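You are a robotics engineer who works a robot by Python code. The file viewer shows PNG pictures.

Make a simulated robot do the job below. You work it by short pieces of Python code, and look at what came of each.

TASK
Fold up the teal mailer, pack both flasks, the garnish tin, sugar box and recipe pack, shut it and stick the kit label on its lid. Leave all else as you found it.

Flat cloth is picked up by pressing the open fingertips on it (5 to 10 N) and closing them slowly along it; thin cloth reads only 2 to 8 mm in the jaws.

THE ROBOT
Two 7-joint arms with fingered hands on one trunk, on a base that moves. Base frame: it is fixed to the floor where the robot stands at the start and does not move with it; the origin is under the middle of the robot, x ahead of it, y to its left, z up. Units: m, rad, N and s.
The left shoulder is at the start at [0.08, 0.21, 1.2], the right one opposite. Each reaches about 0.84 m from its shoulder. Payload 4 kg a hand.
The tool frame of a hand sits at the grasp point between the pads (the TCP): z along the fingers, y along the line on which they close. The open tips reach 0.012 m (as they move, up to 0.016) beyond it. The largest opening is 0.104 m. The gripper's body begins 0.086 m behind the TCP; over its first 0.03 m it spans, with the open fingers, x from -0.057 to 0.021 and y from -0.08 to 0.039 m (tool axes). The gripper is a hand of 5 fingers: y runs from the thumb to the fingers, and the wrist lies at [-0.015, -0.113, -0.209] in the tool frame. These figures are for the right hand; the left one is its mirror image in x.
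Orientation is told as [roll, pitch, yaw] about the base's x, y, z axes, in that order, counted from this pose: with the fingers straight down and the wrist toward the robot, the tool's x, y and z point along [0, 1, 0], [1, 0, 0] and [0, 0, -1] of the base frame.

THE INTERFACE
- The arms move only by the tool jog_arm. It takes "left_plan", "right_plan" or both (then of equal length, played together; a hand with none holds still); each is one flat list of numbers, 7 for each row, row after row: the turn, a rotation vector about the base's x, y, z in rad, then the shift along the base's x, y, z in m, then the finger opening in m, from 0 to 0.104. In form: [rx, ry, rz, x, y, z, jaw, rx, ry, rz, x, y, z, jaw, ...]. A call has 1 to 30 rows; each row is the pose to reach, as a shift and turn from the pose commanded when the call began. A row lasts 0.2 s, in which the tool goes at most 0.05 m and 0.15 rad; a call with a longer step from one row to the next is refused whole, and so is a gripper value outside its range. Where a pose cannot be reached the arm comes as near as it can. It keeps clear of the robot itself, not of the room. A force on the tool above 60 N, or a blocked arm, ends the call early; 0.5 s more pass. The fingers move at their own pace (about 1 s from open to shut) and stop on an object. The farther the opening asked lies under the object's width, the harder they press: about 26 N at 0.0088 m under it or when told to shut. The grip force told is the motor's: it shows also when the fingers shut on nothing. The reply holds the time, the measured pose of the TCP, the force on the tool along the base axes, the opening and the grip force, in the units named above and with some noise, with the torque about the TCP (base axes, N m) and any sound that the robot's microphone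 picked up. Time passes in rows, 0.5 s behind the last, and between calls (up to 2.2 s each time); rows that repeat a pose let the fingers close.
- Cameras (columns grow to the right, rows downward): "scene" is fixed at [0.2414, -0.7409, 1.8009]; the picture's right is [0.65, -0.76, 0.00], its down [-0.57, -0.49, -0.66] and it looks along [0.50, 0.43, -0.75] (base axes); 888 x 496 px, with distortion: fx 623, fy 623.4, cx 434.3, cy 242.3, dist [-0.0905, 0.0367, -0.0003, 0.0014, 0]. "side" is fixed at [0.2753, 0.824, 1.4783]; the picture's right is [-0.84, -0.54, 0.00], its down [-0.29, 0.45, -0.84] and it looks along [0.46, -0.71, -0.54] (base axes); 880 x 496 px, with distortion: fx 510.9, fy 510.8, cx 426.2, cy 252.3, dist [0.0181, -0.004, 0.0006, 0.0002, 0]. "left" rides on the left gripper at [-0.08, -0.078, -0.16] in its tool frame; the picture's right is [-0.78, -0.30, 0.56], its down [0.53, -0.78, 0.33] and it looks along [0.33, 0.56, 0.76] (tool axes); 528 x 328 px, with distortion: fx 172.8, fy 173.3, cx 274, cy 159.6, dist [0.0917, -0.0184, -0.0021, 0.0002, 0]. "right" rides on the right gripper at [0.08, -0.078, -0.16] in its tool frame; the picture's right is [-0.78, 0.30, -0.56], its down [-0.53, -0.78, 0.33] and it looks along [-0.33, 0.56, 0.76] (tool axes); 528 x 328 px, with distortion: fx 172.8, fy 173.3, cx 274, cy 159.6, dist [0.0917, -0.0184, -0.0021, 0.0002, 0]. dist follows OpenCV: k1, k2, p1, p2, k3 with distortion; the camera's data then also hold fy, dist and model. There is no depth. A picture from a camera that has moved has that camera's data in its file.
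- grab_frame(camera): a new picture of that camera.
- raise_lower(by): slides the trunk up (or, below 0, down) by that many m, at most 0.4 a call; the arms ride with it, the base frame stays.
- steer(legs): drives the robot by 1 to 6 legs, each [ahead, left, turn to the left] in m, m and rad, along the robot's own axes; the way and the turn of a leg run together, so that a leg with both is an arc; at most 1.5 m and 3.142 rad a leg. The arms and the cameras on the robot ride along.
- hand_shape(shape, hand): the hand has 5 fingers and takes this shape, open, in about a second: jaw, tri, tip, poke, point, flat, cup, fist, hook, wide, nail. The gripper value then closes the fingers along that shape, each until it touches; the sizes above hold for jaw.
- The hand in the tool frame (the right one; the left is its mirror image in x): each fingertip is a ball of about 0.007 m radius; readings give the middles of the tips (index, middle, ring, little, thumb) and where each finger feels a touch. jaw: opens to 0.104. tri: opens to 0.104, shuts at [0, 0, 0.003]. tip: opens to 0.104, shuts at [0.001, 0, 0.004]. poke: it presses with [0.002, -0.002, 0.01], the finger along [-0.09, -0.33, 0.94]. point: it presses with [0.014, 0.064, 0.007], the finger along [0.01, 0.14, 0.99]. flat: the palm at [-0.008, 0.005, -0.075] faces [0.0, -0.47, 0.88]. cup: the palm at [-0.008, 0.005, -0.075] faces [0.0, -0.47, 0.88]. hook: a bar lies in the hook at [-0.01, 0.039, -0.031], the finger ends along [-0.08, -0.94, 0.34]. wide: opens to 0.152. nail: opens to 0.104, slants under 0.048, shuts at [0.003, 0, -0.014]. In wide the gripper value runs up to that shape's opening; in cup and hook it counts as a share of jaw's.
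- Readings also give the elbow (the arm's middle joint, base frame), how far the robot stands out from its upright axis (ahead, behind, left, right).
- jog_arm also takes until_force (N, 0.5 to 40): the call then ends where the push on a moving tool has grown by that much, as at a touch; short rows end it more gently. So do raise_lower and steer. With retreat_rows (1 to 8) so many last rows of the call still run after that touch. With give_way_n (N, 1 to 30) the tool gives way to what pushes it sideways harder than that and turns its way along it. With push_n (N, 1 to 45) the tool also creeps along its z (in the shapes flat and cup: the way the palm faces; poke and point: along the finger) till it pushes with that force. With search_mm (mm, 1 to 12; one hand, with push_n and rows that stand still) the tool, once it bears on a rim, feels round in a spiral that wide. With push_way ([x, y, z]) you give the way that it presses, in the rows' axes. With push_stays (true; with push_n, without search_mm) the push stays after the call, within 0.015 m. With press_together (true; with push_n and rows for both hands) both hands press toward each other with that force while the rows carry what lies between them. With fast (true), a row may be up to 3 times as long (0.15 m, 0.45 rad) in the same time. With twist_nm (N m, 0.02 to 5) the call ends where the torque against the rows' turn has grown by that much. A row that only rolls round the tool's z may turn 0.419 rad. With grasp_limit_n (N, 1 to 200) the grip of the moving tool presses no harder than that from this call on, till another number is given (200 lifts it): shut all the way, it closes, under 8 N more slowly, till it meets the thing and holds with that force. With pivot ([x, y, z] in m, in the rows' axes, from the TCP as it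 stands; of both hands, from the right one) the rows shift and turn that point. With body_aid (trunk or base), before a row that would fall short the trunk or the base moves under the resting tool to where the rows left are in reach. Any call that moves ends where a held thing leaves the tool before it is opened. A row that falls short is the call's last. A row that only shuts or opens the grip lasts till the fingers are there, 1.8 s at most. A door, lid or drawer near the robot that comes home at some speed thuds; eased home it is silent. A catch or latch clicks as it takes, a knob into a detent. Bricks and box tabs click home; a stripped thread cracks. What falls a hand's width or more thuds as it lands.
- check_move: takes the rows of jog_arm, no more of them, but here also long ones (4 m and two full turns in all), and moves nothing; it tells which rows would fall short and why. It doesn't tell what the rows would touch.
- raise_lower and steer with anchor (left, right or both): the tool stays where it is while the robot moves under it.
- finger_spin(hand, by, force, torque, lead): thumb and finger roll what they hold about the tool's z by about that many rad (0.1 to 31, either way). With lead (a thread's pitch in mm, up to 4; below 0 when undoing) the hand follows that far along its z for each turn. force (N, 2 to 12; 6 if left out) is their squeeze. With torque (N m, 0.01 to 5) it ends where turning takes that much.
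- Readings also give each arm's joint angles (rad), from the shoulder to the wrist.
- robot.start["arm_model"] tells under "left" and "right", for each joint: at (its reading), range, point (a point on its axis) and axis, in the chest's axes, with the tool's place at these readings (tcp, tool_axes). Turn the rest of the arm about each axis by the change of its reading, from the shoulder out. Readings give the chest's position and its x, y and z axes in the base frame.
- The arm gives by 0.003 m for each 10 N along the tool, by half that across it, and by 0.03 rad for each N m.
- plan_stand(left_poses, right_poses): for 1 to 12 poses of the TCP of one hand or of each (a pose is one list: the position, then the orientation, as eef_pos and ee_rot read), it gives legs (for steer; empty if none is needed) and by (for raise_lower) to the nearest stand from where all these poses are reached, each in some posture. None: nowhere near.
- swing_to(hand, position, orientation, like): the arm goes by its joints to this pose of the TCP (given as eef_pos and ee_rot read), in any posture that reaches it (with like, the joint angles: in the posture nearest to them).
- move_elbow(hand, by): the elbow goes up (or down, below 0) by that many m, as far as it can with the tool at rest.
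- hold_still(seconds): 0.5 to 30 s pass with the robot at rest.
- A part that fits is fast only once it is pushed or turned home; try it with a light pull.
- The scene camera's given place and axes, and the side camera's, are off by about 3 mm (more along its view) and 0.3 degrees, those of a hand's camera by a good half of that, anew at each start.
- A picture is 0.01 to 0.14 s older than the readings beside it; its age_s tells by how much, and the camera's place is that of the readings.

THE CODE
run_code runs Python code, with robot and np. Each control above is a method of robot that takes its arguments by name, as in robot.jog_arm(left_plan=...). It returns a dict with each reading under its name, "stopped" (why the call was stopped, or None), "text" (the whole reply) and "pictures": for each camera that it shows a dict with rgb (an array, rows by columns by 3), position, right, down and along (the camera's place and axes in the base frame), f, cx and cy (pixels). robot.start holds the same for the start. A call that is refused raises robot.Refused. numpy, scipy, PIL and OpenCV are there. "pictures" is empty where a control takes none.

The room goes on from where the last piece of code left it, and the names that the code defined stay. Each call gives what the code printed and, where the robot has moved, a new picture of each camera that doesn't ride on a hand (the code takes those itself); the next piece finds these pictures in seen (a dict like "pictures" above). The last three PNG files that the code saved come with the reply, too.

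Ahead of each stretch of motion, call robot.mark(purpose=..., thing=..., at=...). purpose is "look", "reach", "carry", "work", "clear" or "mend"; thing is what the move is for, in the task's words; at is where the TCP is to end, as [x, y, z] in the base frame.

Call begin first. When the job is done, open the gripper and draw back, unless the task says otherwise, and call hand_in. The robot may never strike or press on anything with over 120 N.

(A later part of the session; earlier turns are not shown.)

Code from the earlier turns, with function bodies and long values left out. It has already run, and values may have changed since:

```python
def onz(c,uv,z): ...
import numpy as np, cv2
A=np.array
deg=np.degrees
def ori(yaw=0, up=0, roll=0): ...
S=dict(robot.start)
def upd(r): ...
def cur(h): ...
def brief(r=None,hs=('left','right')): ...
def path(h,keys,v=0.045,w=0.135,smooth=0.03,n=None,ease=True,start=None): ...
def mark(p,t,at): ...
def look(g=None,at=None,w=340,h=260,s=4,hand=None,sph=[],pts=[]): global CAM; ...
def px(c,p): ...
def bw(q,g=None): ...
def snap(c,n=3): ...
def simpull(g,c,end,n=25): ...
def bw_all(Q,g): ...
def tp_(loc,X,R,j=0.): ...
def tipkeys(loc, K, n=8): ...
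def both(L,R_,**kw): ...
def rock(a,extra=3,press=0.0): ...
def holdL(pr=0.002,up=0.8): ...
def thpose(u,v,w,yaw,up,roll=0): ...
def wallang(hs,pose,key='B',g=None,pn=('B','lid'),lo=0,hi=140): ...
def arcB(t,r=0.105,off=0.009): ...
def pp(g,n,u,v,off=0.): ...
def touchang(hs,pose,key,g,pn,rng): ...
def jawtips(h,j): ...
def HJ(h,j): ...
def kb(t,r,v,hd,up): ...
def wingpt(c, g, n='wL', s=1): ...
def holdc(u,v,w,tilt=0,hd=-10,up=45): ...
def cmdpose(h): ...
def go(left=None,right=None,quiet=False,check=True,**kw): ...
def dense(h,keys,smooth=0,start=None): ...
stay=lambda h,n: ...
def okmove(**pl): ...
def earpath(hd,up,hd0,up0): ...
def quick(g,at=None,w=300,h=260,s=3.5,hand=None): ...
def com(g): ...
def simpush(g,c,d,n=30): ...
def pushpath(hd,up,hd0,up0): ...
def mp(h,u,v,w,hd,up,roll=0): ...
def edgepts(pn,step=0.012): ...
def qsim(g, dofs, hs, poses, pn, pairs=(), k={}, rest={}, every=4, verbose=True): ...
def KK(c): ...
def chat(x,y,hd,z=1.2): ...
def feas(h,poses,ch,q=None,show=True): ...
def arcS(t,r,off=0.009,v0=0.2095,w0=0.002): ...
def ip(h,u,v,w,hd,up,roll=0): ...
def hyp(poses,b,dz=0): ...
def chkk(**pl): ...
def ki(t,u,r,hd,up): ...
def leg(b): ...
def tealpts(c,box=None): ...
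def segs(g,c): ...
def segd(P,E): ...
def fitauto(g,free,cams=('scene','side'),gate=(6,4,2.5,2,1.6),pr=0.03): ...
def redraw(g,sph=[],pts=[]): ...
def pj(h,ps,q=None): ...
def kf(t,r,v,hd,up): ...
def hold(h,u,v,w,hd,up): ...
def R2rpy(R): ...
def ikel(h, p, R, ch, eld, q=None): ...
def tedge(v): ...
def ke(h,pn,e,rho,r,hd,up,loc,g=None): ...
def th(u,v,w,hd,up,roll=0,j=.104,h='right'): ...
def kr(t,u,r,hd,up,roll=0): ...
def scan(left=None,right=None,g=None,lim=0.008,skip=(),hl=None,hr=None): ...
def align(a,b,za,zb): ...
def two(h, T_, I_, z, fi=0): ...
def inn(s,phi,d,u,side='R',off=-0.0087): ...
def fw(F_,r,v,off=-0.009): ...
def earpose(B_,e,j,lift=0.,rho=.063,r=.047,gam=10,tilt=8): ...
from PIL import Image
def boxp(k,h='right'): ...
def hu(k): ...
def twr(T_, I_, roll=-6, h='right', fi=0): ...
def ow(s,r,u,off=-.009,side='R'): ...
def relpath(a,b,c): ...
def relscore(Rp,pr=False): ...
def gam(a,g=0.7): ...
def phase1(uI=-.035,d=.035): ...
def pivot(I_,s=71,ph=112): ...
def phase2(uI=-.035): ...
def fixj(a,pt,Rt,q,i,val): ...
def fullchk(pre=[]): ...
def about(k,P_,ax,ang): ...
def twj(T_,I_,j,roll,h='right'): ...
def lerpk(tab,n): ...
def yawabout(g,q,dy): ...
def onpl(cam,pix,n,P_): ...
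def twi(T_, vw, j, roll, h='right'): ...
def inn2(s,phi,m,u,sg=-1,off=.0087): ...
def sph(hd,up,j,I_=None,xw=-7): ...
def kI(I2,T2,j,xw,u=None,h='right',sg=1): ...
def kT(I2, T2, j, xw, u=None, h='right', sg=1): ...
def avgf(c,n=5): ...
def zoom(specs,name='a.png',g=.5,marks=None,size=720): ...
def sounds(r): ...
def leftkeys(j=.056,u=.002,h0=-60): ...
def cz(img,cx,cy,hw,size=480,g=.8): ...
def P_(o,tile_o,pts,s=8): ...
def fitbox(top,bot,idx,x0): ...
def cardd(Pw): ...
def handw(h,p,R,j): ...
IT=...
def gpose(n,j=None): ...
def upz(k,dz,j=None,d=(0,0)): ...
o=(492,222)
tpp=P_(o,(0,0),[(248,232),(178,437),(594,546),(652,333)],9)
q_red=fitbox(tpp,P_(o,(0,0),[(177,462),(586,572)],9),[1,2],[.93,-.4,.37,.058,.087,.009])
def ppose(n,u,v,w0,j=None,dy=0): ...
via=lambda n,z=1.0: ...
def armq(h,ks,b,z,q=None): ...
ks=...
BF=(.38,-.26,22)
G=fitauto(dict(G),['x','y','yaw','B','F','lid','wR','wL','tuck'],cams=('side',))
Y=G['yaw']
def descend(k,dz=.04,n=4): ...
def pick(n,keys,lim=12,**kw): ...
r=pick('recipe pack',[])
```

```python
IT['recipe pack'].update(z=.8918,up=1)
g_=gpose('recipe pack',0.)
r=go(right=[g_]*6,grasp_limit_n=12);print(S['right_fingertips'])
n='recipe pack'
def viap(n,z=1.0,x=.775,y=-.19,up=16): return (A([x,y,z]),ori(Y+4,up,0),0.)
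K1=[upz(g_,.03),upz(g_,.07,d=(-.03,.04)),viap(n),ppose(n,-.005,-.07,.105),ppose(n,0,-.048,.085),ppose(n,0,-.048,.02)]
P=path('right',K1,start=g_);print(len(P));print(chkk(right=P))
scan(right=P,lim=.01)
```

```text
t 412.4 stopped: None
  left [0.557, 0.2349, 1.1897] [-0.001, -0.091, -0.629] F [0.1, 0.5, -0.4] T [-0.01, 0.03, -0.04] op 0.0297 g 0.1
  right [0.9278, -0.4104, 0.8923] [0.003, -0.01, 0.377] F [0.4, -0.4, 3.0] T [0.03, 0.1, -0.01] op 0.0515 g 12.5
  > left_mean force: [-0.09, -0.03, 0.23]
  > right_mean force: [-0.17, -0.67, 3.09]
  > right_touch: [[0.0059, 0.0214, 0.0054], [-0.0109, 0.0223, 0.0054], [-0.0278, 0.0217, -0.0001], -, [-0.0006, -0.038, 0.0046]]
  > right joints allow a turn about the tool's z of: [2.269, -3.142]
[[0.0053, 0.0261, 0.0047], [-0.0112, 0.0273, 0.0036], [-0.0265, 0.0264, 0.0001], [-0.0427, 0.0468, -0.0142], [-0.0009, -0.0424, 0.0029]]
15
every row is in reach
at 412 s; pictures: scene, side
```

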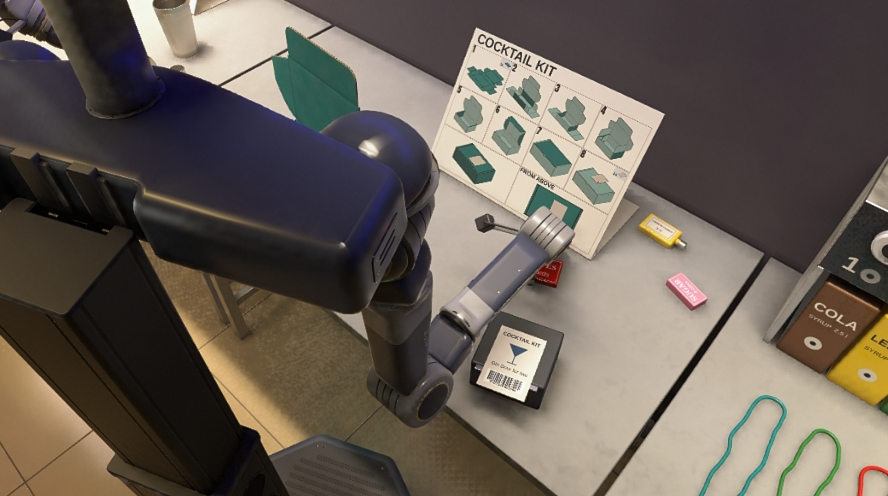

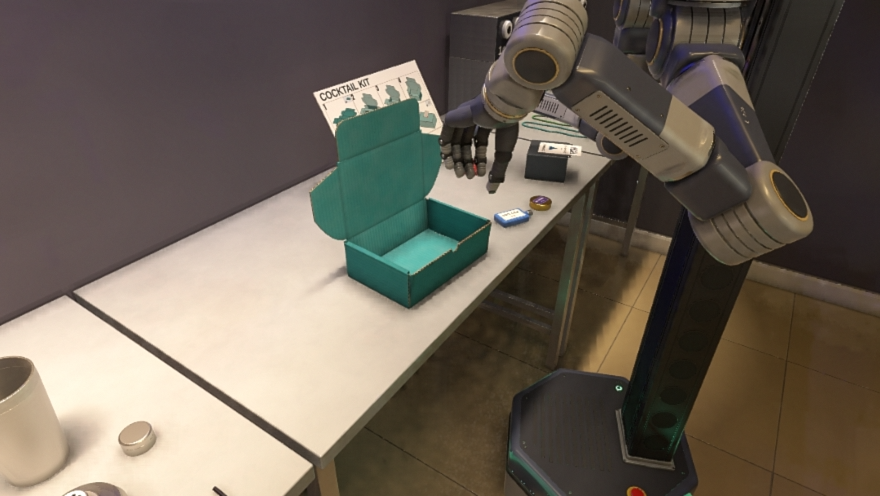

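```python
n='recipe pack';pl=ppose(n,.005,-.048,.004)
mark('carry',n,pl[0])
r=go(right=[upz(g_,.006),upz(g_,.018),upz(g_,.035)],quiet=True)
print(S['right_opening'],S['right_grasp_force'],S['right_contact_force'])
r=upd(robot.move_elbow(hand='right',by=.08));print(S['right_joint angles'],S['right_elbow'],r['stopped'],S['right_opening'])
K1=[upz(g_,.08,d=(-.04,.05)),viap(n),ppose(n,0,-.075,.108),upz(pl,.09)]
P=path('right',K1,v=.04)
r=go(right=P);print(S['right_joint angles'],S['right_elbow'],cur('right')[0]-upz(pl,.09)[0])
```

```text
0.052 12.4 [0.0, -0.4, -0.9]
[1.688, 0.747, -1.756, 1.728, 0.627, -0.901, 0.166] [0.5651, -0.6246, 1.1209] None 0.052
t 418.3 stopped: None
  left [0.558, 0.2338, 1.1893] [0.0, -0.089, -0.63] F [-0.1, 0.1, -0.5] T [0.04, 0.02, -0.01] op 0.0297 g 0.1
  right [0.7658, 0.0348, 0.9846] [-0.003, -0.013, -0.126] F [0.3, 0.1, 0.4] T [0.0, -0.02, 0.02] op 0.052 g 11.8
  > right_touch: [[0.0063, 0.0216, 0.0042], [-0.0105, 0.0223, 0.0042], [-0.0271, 0.022, -0.0003], -, [-0.0014, -0.0361, 0.0026]]
  > right joints allow a turn about the tool's z of: [0.524, -1.571]
[1.714, -0.916, -2.121, 1.108, -1.328, -1.349, 1.1] [0.4621, -0.1995, 1.1489] [-0.0006  0.0007 -0.0012]
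at 418 s; pictures: scene, side
```

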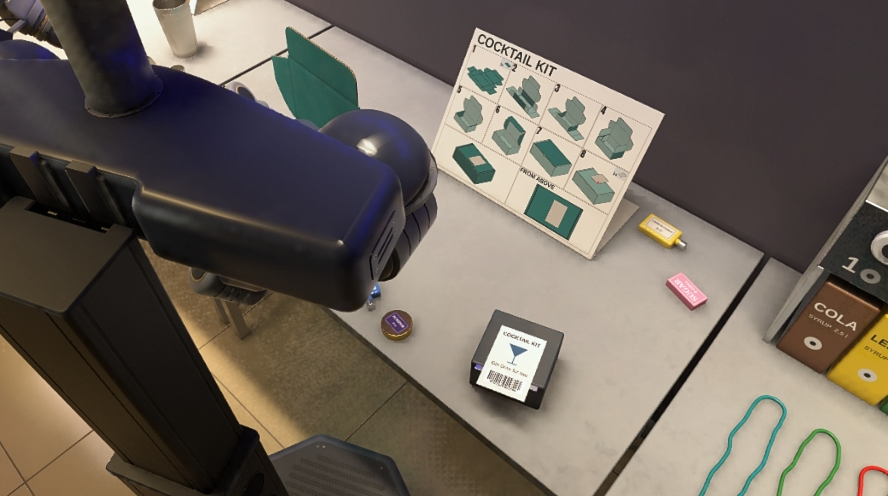

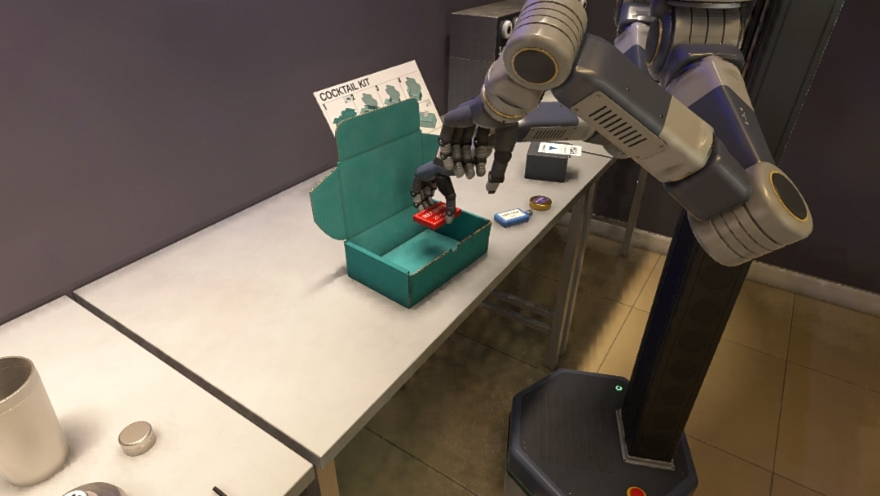

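```python
def setdown(n,pl,dz,jopen,lim=5):
    P=descend(pl,dz,max(4,int(dz/.014)))
    r=go(right=P,quiet=True);print('down',np.round(cur('right')[0]-pl[0],4),S['right_contact_force'],S['right_opening'],r['stopped']);return r
r=setdown(n,pl,.09,.08)
Image.fromarray(gam(avgf('right'),.7)).resize((1056,656),Image.BICUBIC).save('b.png')
CAM['side']=snap('side');zoom([('side',bw([0,-.05,.03]),60)])
print(S['right_joint angles'],S['right_touch'])
```

```text
down [-0.0008 -0.0003  0.0012] [-0.2, 0.3, -0.5] 0.052 None
side origin 375 181 scale 6.0
[1.749, -0.838, -2.037, 0.911, -1.377, -1.168, 1.292] [[0.0065, 0.0221, 0.0047], [-0.0102, 0.022, 0.0042], [-0.0272, 0.0222, -0.0001], None, [-0.0014, -0.0354, 0.0025]]
at 420 s; pictures: scene, side, b.png, a.png
```

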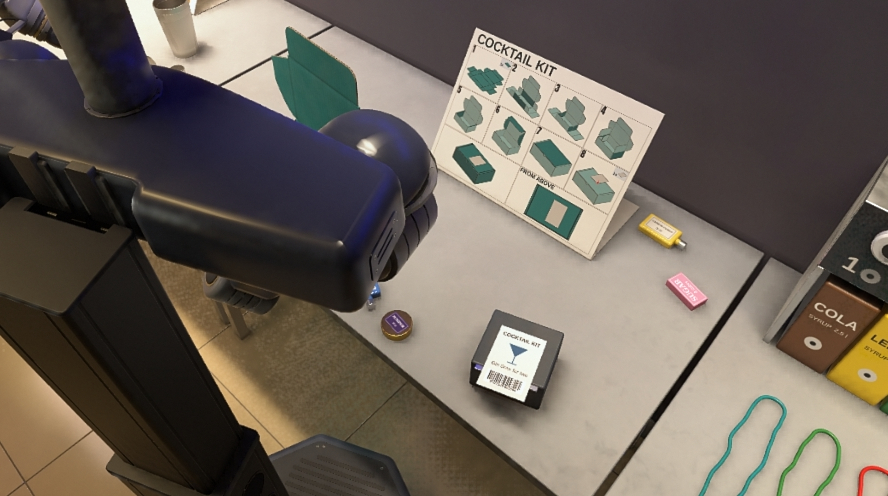

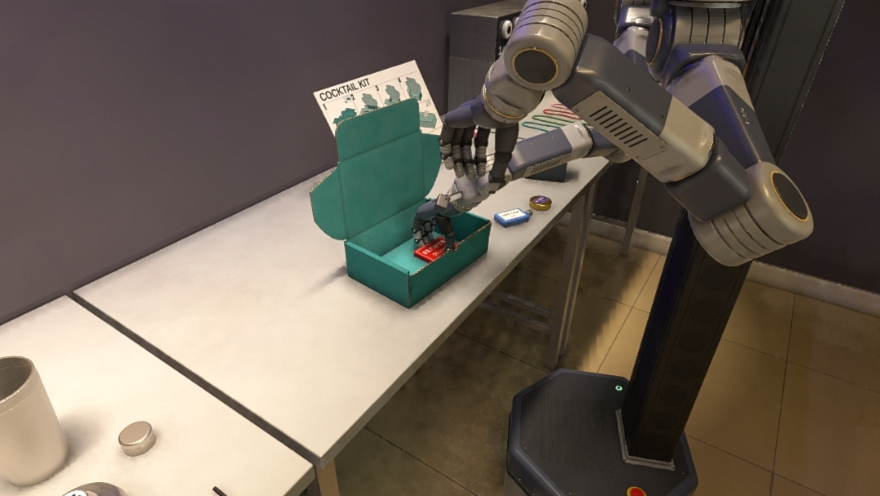

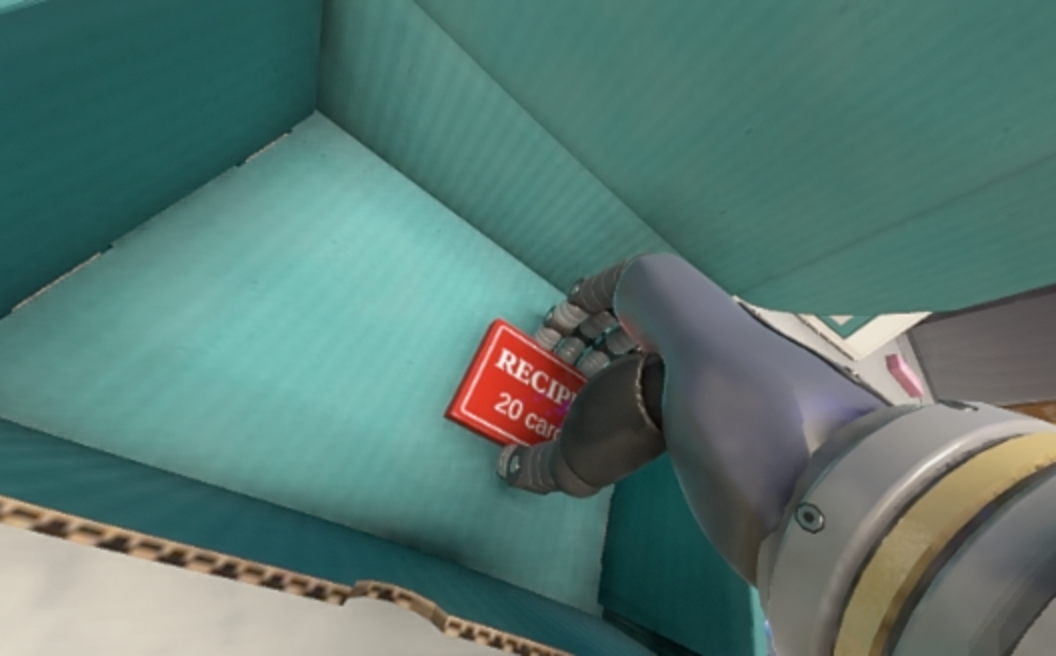

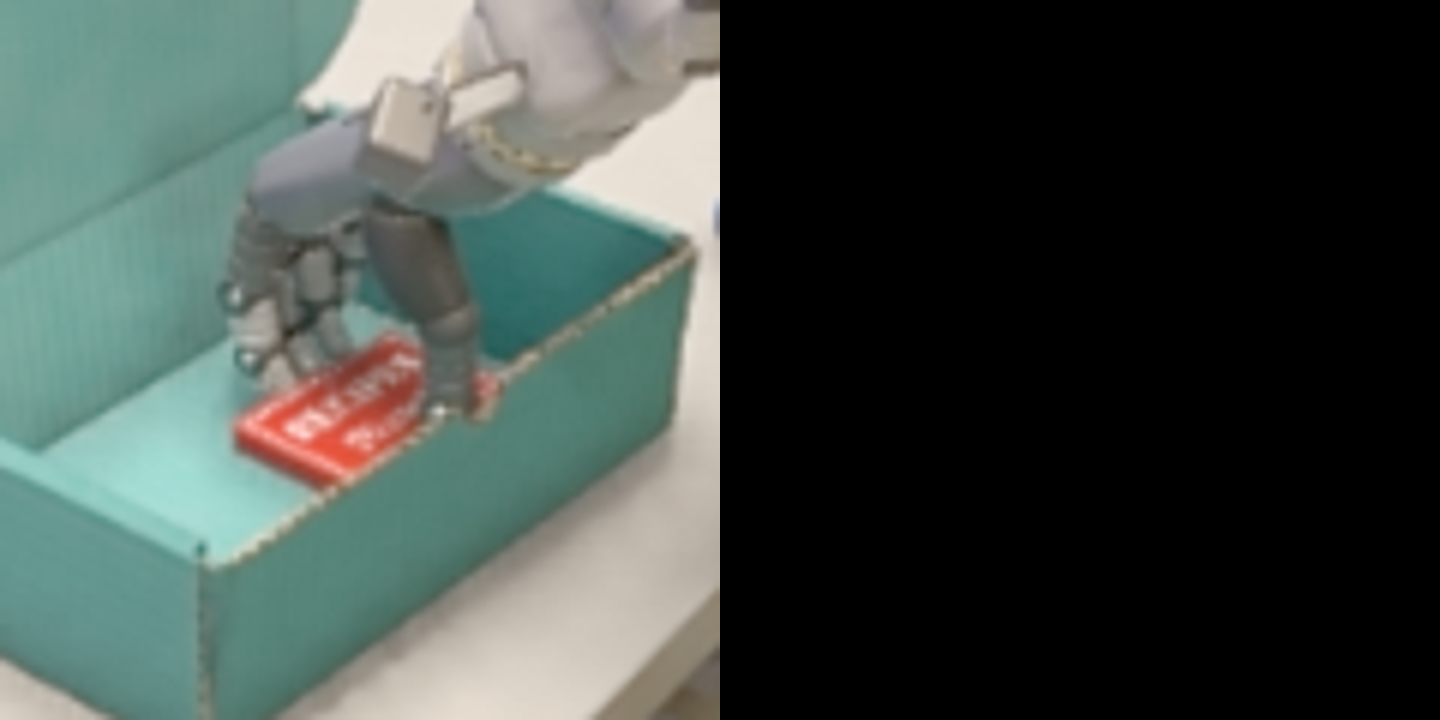

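```python
def release(pl,j,dz=.09):
    k=(pl[0],pl[1],j);return [k,k,upz(k,.008)],upz(k,.008),upz(k,dz)
def cardscan(P,h='right'):
    o=[]
    for k in P:
        W_,nm=handw(h,*k);d=cardd(W_);o.append((round(float(d.min()),3),nm[d.argmin()]))
    return min(o)
n='yellow flask';g_=gpose(n);IT[n]['z']=.8965;g_=gpose(n)
r0,st,top=release(pl,.078)
v_=viap(n);K=[top,(ppose('recipe pack',0,-.075,.108)[:2]+(.075,)),(v_[0],v_[1],.07),(A([.91,-.46,.995]),ori(-6,10,8),.07),(A([1.06,-.585,.97]),ori(-6,7,15),.07),upz(g_,.045,d=(0,-.004))]
P=r0+path('right',K,start=st,v=.042);print(len(P),cardscan(P),cardscan(descend(g_,.045,5)));scan(right=P,lim=.004)
print(chkk(right=P[3:]+[g_]))
mark('clear','recipe pack',top[0]);r=go(right=P[:5],quiet=True) if 0 else None
mark('reach',n,g_[0]);r=go(right=P);print(S['right_joint angles'],S['right_elbow'],cur('right')[0]-P[-1][0])
Image.fromarray(gam(avgf('right'),.7)).resize((1056,656),Image.BICUBIC).save('b.png')
```

```text
26 (0.044, 'cam') (0.021, 'cam')
(0, 'right', 'bot-thT:2')
(1, 'right', 'bot-thT:2')
every row is in reach
t 425.8 stopped: None
  left [0.558, 0.2331, 1.189] [0.0, -0.09, -0.631] F [0.5, -0.8, -0.5] T [-0.06, 0.02, -0.01] op 0.0297 g 0.0
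  right [1.1578, -0.5491, 0.9403] [0.262, -0.115, -0.136] F [0.2, 0.6, 0.3] T [0.01, -0.02, 0.01] op 0.069 g 0.1
  > right joints allow a turn about the tool's z of: [1.222, -0.524]
[0.768, 0.855, -0.079, 0.639, 0.546, -0.817, -0.34] [0.73, -0.5021, 1.1299] [-0.0005  0.0009 -0.0012]
at 426 s; pictures: scene, side, b.png
```

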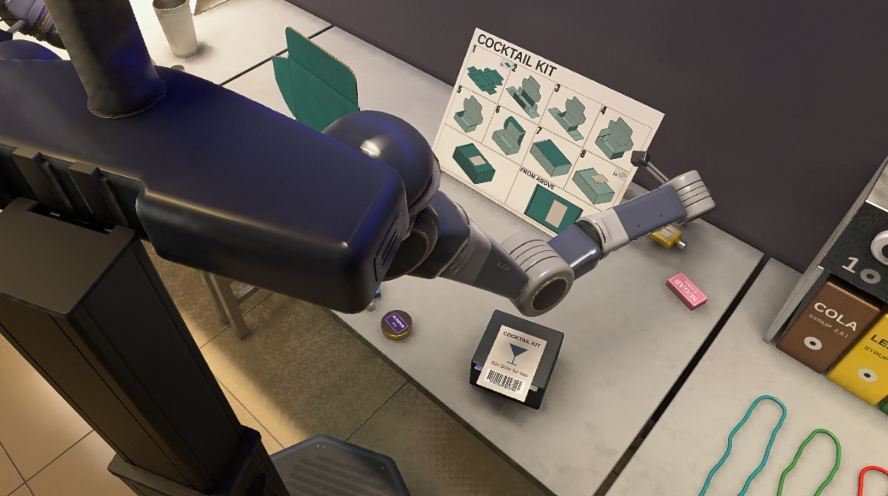

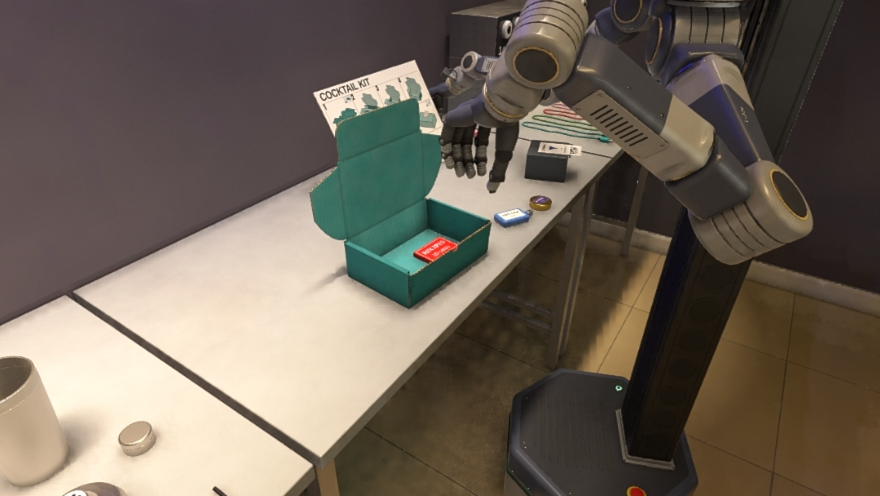

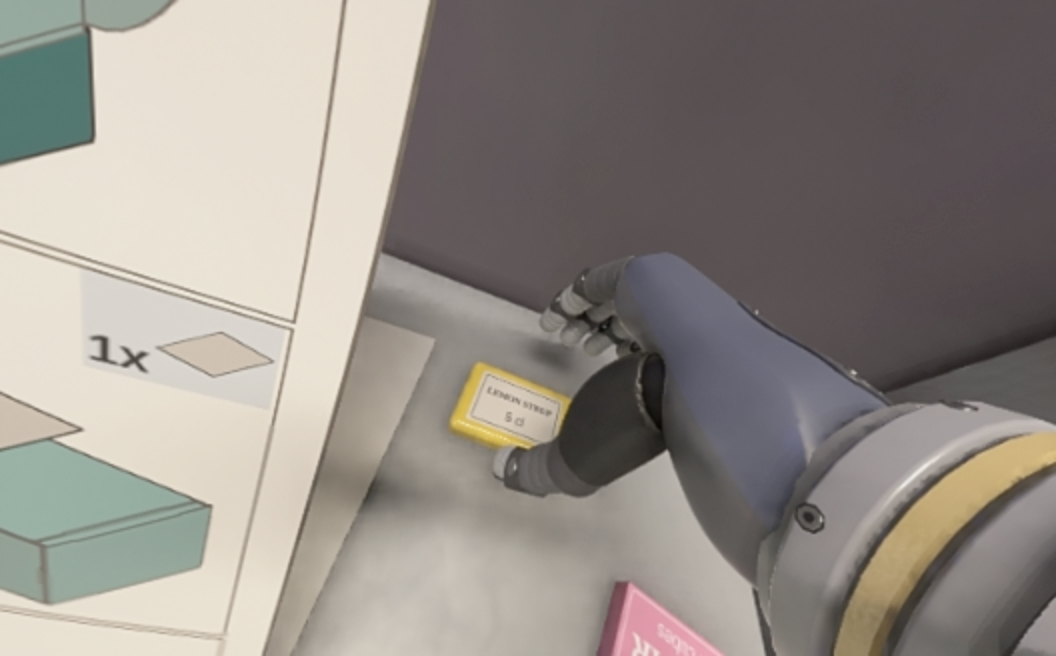

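```python
cr=snap('right')
for pxy,W0 in (((487,372),(1.174,-.5231)),((468,418),(1.1454,-.5206))):
    print(onz(cr,A([pxy[0]/2-.25,pxy[1]/2-.25]),.897).round(4),W0)
print(onz(cr,A([627/2-.25,582/2-.25]),.895).round(4),'pink corner',(1.0835,-.6287))
r=go(right=descend(g_,.045,6),quiet=True);print(np.round(cur('right')[0]-g_[0],4),S['right_contact_force'],S['right_joint angles'],r['stopped'], 'right_touch' in r['text'])
```

```text
[ 1.1794 -0.5248  0.897 ] (1.174, -0.5231)
[ 1.1469 -0.5214  0.897 ] (1.1454, -0.5206)
[ 1.0864 -0.6289  0.895 ] pink corner (1.0835, -0.6287)
[ 0.0011 -0.0001  0.0012] [0.4, -0.2, 0.5] [0.749, 0.878, -0.052, 0.457, 0.618, -0.681, -0.463] None False
at 427 s; pictures: scene, side
```

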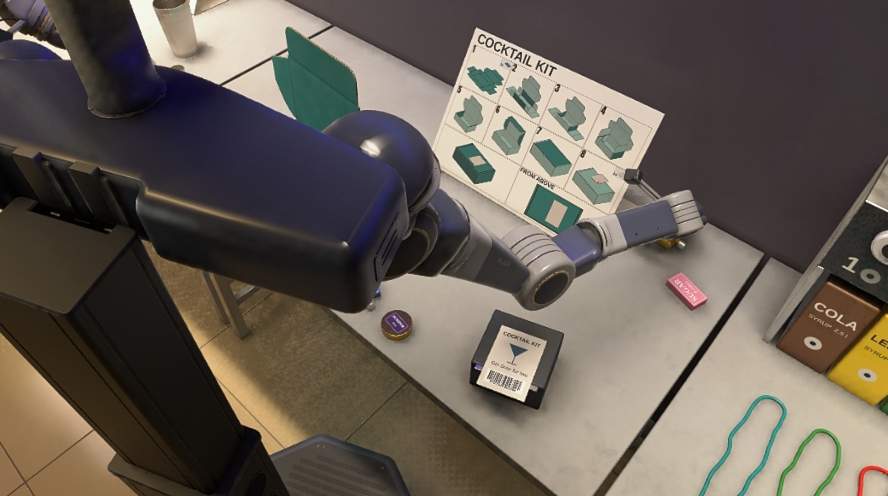

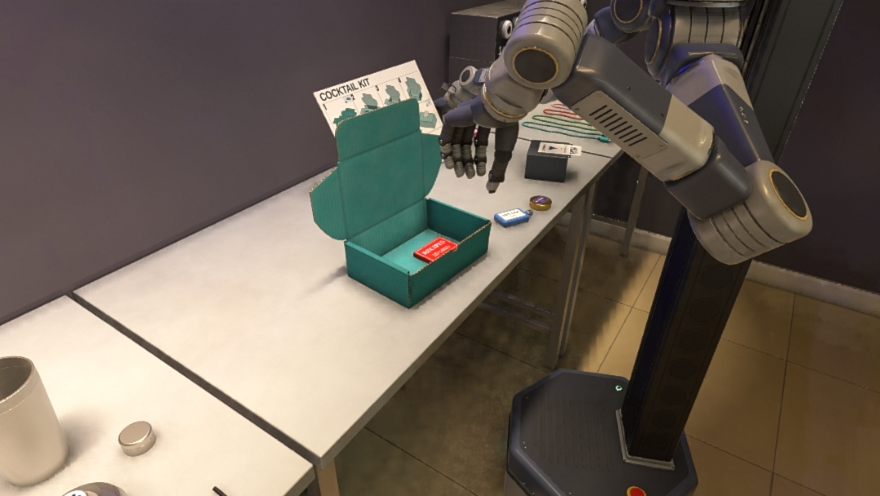

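```python
gc=upz(g_,-.0005,0.,d=(.001,0))
r=go(right=[gc]*7,grasp_limit_n=12);print(S['right_fingertips'])
zpick=cur('right')[0][2]
if S['right_opening']>.03:
    mark('carry',n,ppose(n,0,-.043,.013)[0])
    r=go(right=[upz(gc,.006),upz(gc,.018,d=(0,-.002)),upz(gc,.035,d=(-.004,-.006))])
    Image.fromarray(gam(avgf('right'),.7)).resize((1056,656),Image.BICUBIC).save('b.png')
```

```text
t 429.3 stopped: None
  left [0.5581, 0.2334, 1.1888] [0.0, -0.09, -0.631] F [-0.1, -0.7, 0.1] T [0.02, -0.02, 0.02] op 0.0297 g 0.1
  right [1.1596, -0.548, 0.8972] [0.266, -0.118, -0.137] F [0.0, -1.1, 3.4] T [0.0, 0.12, 0.01] op 0.0406 g 12.3
  > left_mean force: [-0.12, 0.29, 0.1]
  > right_mean force: [-0.37, -0.17, 2.55]
  > right_touch: [[0.0066, 0.021, 0.0049], [-0.0115, 0.0209, 0.0032], [-0.0269, 0.0215, -0.0008], [-0.0388, 0.0215, -0.0102], [0.0008, -0.0277, 0.0051]]
  > right joints allow a turn about the tool's z of: [1.047, -0.349]
[[0.0058, 0.0262, 0.0041], [-0.0111, 0.0264, 0.0046], [-0.0284, 0.0253, 0.0], [-0.0435, 0.0238, -0.0112], [0.0014, -0.0319, 0.0025]]
t 430.4 stopped: None
  left [0.5583, 0.2332, 1.189] [0.0, -0.09, -0.631] F [0.3, 0.0, 0.5] T [-0.01, -0.02, -0.03] op 0.0297 g 0.1
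  right [1.1551, -0.5514, 0.9304] [0.26, -0.114, -0.137] F [-0.1, 0.2, -1.3] T [-0.01, 0.01, 0.03] op 0.0405 g 11.7
  > right_touch: [[0.0061, 0.0212, 0.0021], [-0.0108, 0.0208, 0.0043], [-0.0272, 0.0203, -0.0006], [-0.039, 0.0211, -0.0103], [0.001, -0.027, 0.0037]]
  > right joints allow a turn about the tool's z of: [1.222, -0.524]
at 430 s; pictures: scene, side, b.png
```

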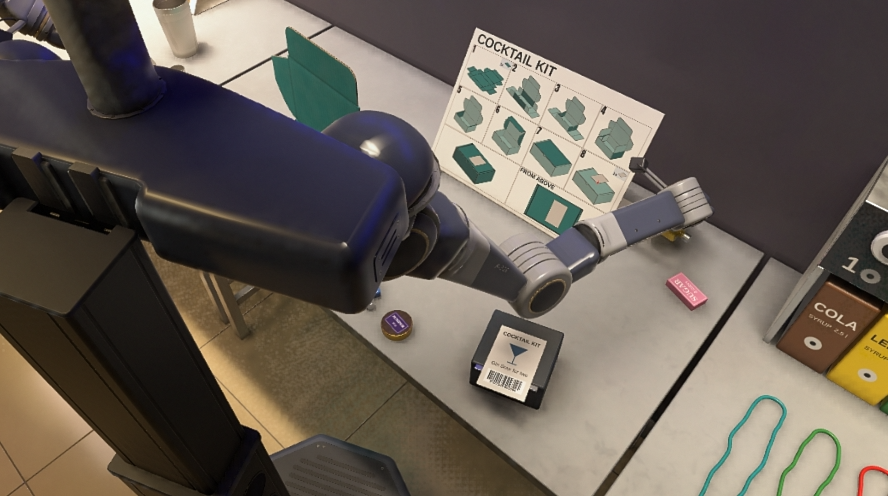

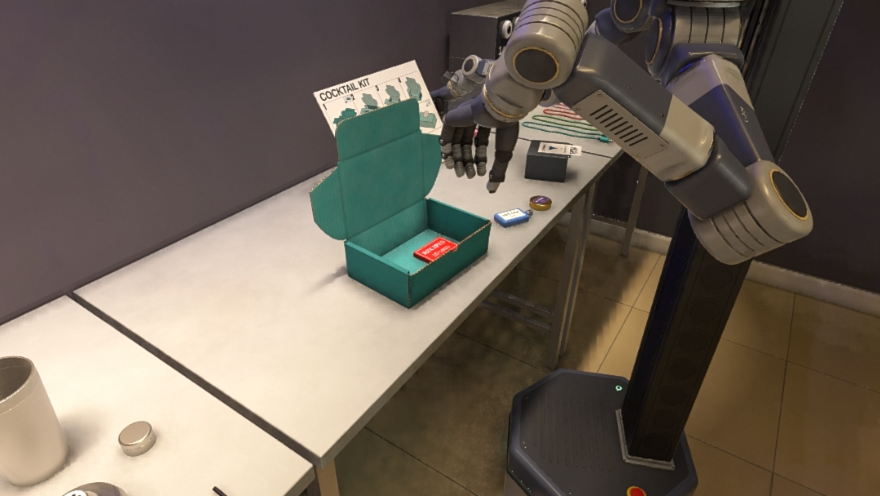

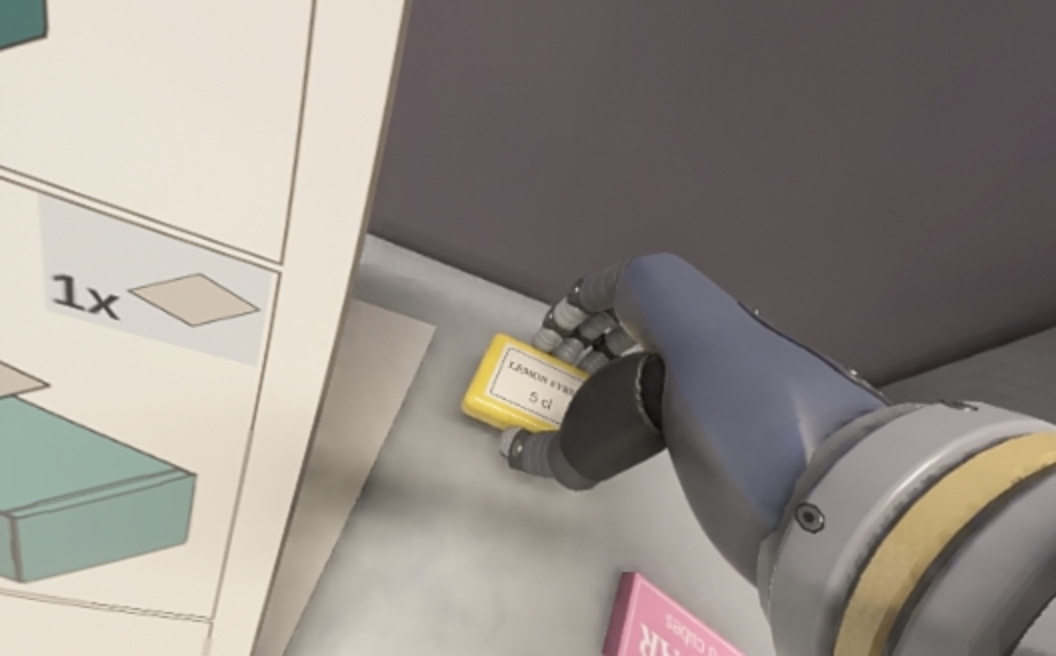

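```python
IT[n]['z']=.8975
pl=ppose(n,0,-.043,.0125)
v_=viap(n)
K=[(A([1.06,-.59,.975]),ori(-6,7,15),0.),(A([.91,-.46,1.0]),ori(-6,10,8),0.),(v_[0]+[0,0,.005],ori(Y+4,16,4),0.),ppose(n,-.004,-.07,.105),upz(pl,.08)]
P=path('right',K,v=.04);print(len(P),cardscan(P));scan(right=P+descend(pl,.08,5),lim=.008)
t=chkk(right=P+descend(pl,.08,3));print(t)
if 'every row' in t:
    r=go(right=P);print(S['right_joint angles'],S['right_elbow'],cur('right')[0]-P[-1][0])
    Image.fromarray(gam(avgf('right'),.7)).resize((1056,656),Image.BICUBIC).save('b.png')
    CAM['side']=snap('side');zoom([('side',bw([0,-.05,.07]),50)])
```

```text
22 (0.061, 'cam')
every row is in reach
t 435.3 stopped: None
  left [0.5578, 0.233, 1.1884] [0.0, -0.09, -0.631] F [-0.6, -0.3, -0.2] T [0.01, -0.03, 0.05] op 0.0297 g 0.1
  right [0.761, 0.04, 0.9894] [0.26, -0.125, -0.157] F [-0.3, 0.3, -0.6] T [-0.02, -0.01, 0.04] op 0.0403 g 12.2
  > right_touch: [[0.0055, 0.0209, 0.0028], [-0.0113, 0.0211, 0.0036], [-0.0281, 0.0212, -0.0001], [-0.0408, 0.021, -0.0085], [0.0005, -0.0269, 0.0025]]
  > right joints allow a turn about the tool's z of: [1.047, -1.92]
[1.499, -0.833, -1.948, 1.309, -1.36, -1.096, 1.255] [0.4195, -0.2331, 1.132] [-0.0011  0.0004 -0.0006]
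side origin 385 175 scale 7.2
at 435 s; pictures: scene, side, b.png, a.png
```

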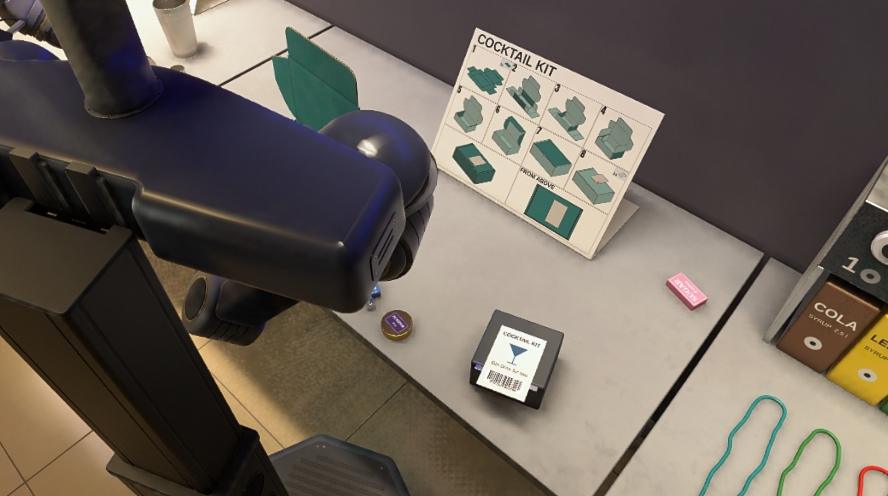

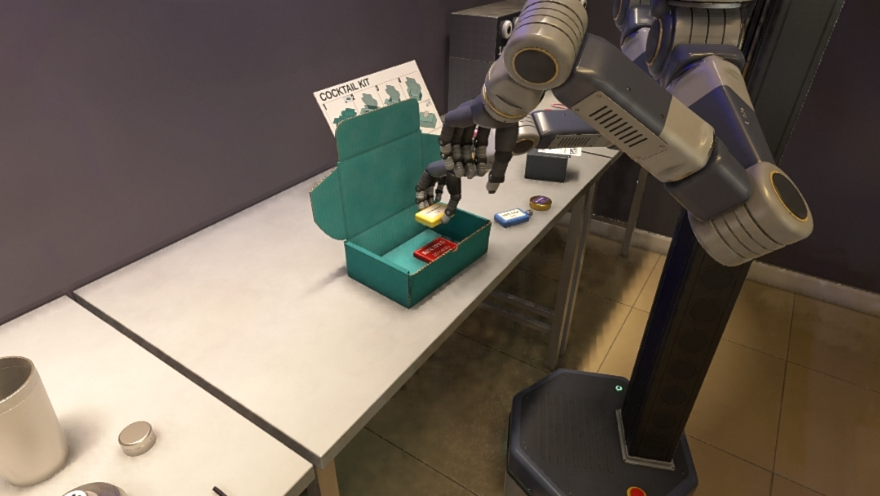

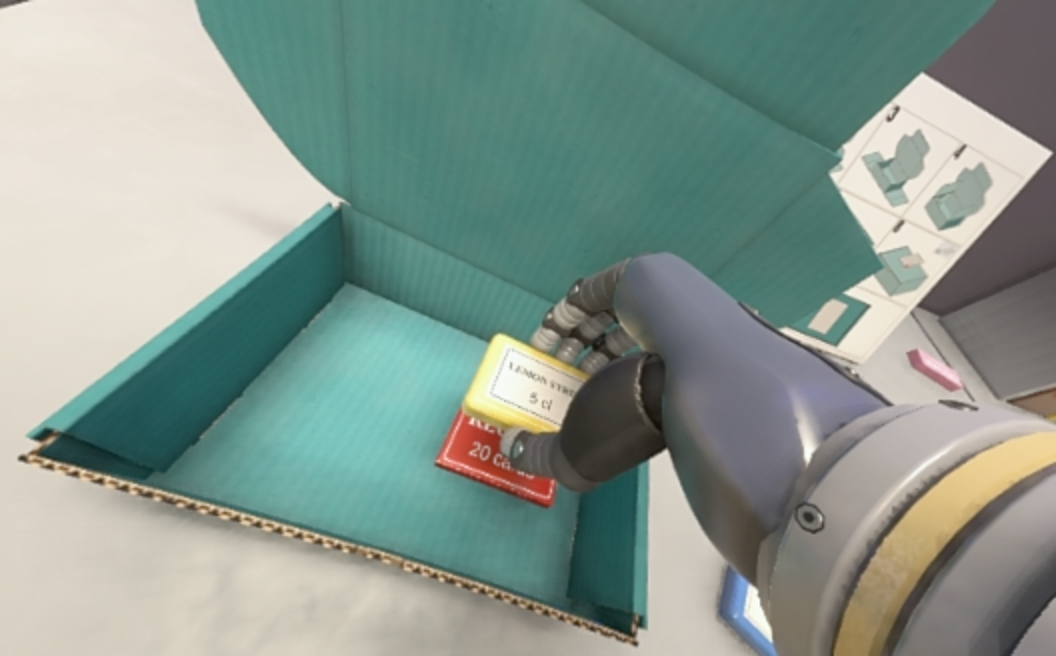

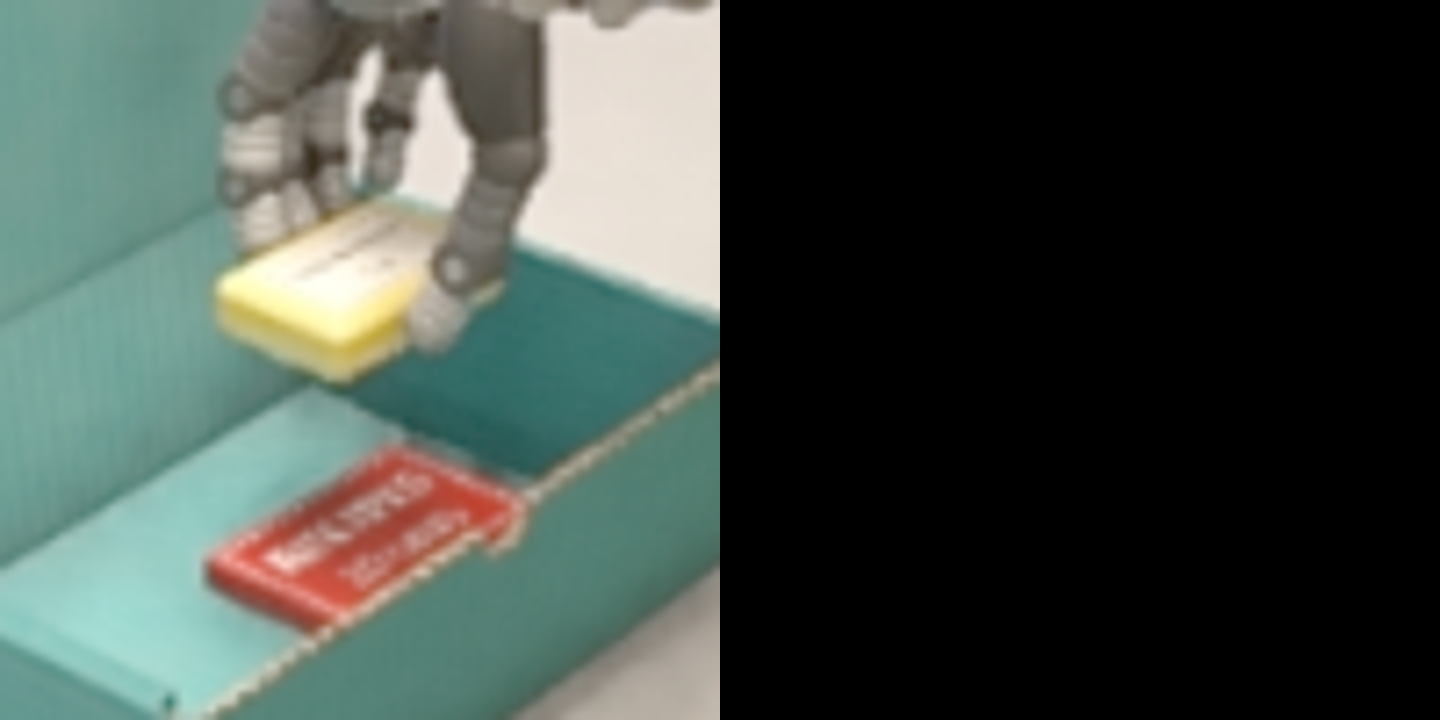

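```python
r=setdown(n,pl,.08,.068)
F=S['right_contact_force']
if not r['stopped'] and F[2]<8:
    r0,st,top=release(pl,.07,.08)
    n='sugar box';IT[n].update(z=.8935,up=1,c=A([1.056,-.6555]));g_=gpose(n)
    v_=viap(n);K=[top,(ppose('yellow flask',-.004,-.07,.105)[:2]+(.068,)),(v_[0],ori(Y+4,16,4),.062),(A([.90,-.45,.995]),ori(-14,8,2),.06),upz(g_,.065,d=(-.04,.045)),upz(g_,.045)]
    P=r0+path('right',K,start=st,v=.042);print(len(P),cardscan(P));scan(right=P,lim=.003)
    mark('reach',n,g_[0]);r=go(right=P);print(S['right_joint angles'],S['right_elbow'],cur('right')[0]-P[-1][0])
    Image.fromarray(gam(avgf('right'),.7)).resize((1056,656),Image.BICUBIC).save('b.png')
```

```text
down [ 0.0008 -0.0003  0.0009] [0.6, -0.1, 4.1] 0.0403 None
25 (0.069, 'idxT')
t 442.6 stopped: None
  left [0.5591, 0.233, 1.1882] [0.0, -0.09, -0.631] F [0.7, -0.3, 0.2] T [-0.01, 0.02, 0.0] op 0.0297 g 0.2
  right [1.0582, -0.6532, 0.9398] [0.002, -0.012, -0.364] F [0.2, -0.3, -0.2] T [0.01, -0.02, 0.02] op 0.0606 g 0.0
  > right joints allow a turn about the tool's z of: [1.571, -1.222]
[0.977, 0.654, -0.232, 1.056, 0.166, -1.038, -0.03] [0.668, -0.5173, 1.0887] [ 0.0011 -0.0005  0.0013]
at 443 s; pictures: scene, side, b.png
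```

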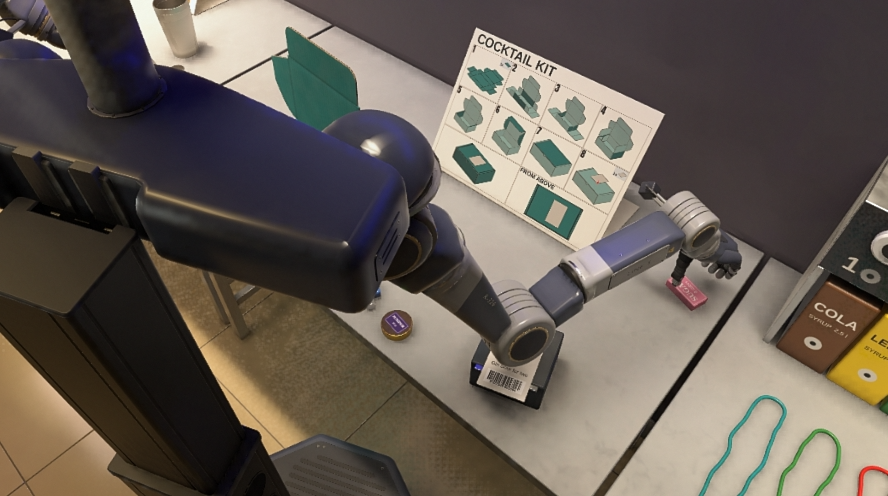

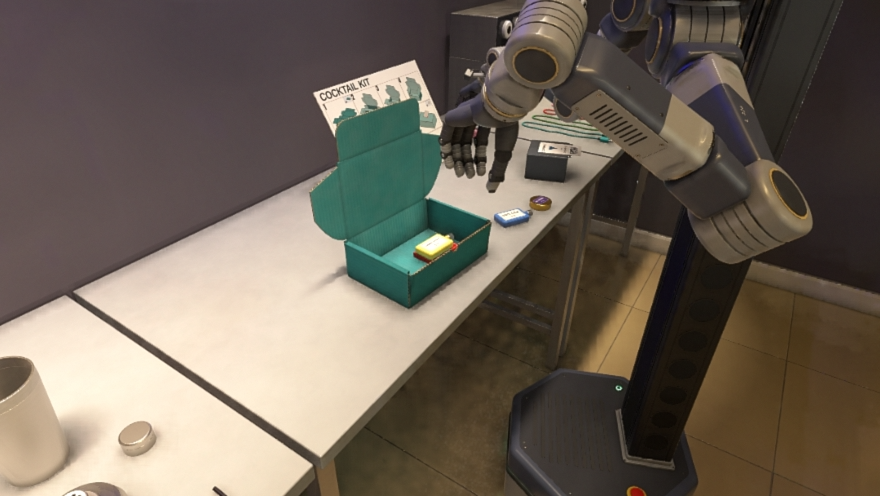

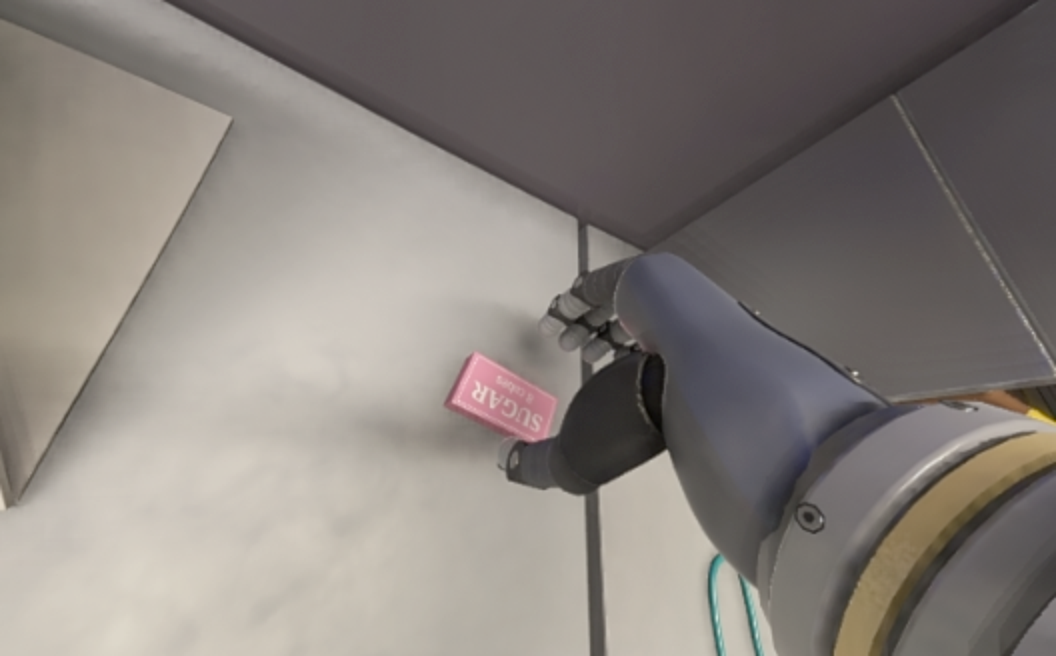

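```python
cr=snap('right')
Wp=A([onz(cr,A([x/2-.25,y/2-.25]),.895) for x,y in ((473,351),(444,404),(557,399))]);print(Wp.round(4),(Wp[1]+Wp[2])/2)
def grasp(n,lim=12):
    g_=gpose(n)
    r=go(right=descend(g_,.045,5),quiet=True);print(np.round(cur('right')[0]-g_[0],4),S['right_contact_force'],r['stopped'])
    if r['stopped'] or S['right_contact_force'][2]>8: raise RuntimeError('touch')
    gc=upz(g_,0,0.);r=go(right=[gc]*6,grasp_limit_n=lim,quiet=True)
    print('grip',S['right_opening'],S['right_grasp_force'],S['right_mean force'],S['right_touch'],cur('right')[0])
    if not(IT[n]['w']-.012<S['right_opening']<IT[n]['w']+.004 and S['right_grasp_force']>5): raise RuntimeError('grip')
    return gc
gc=grasp(n)
pl=ppose(n,-.001,-.046,.0305);mark('carry',n,pl[0])
v_=viap(n)
K=[upz(gc,.04),(A([.90,-.45,1.0]),ori(-14,8,2),0.),(v_[0],ori(Y+4,16,2),0.),ppose(n,-.002,-.07,.108),upz(pl,.06)]
P=[upz(gc,.006)]+path('right',K,v=.04,start=upz(gc,.006));print(len(P),cardscan(P));scan(right=P[2:]+descend(pl,.06,5),lim=.008)
r=go(right=P);print(S['right_joint angles'],S['right_elbow'],cur('right')[0]-P[-1][0])
Image.fromarray(gam(avgf('right'),.7)).resize((1056,656),Image.BICUBIC).save('b.png')
CAM['side']=snap('side');zoom([('side',bw([0,-.05,.07]),50)])
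```

```text
[[ 1.0846 -0.6301  0.895 ]
 [ 1.05   -0.6158  0.895 ]
 [ 1.0611 -0.6954  0.895 ]] [ 1.0555 -0.6556  0.895 ]
[-0.0006 -0.0003 -0.0004] [-0.3, -0.4, -0.6] None
grip 0.0297 11.6 [-0.2, 0.07, -0.04] [[0.0056, 0.0149, 0.0041], [-0.0121, 0.015, 0.0031], [-0.0283, 0.0142, 0.0003], None, [0.0001, -0.0213, 0.0027]] [ 1.0572 -0.6531  0.8923]
23 (0.079, 'idxT')
t 450.8 stopped: None
  left [0.5576, 0.2336, 1.188] [0.0, -0.09, -0.631] F [0.4, 0.8, -0.3] T [0.03, -0.01, 0.01] op 0.0297 g 0.1
  right [0.7618, 0.0384, 0.9849] [0.0, -0.012, -0.123] F [-0.1, 0.4, 0.4] T [0.01, 0.02, 0.0] op 0.028 g 11.8
  > right_touch: [[0.0059, 0.0155, 0.0038], [-0.0109, 0.0146, 0.0037], [-0.0276, 0.0139, 0.0003], -, [-0.0005, -0.0209, 0.0031]]
  > right joints allow a turn about the tool's z of: [0.524, -1.571]
[1.672, -0.97, -2.004, 1.103, -1.422, -1.293, 1.096] [0.4479, -0.1917, 1.1652] [0.0011 0.0016 0.0009]
side origin 385 175 scale 7.2
at 451 s; pictures: scene, side, b.png, a.png
```

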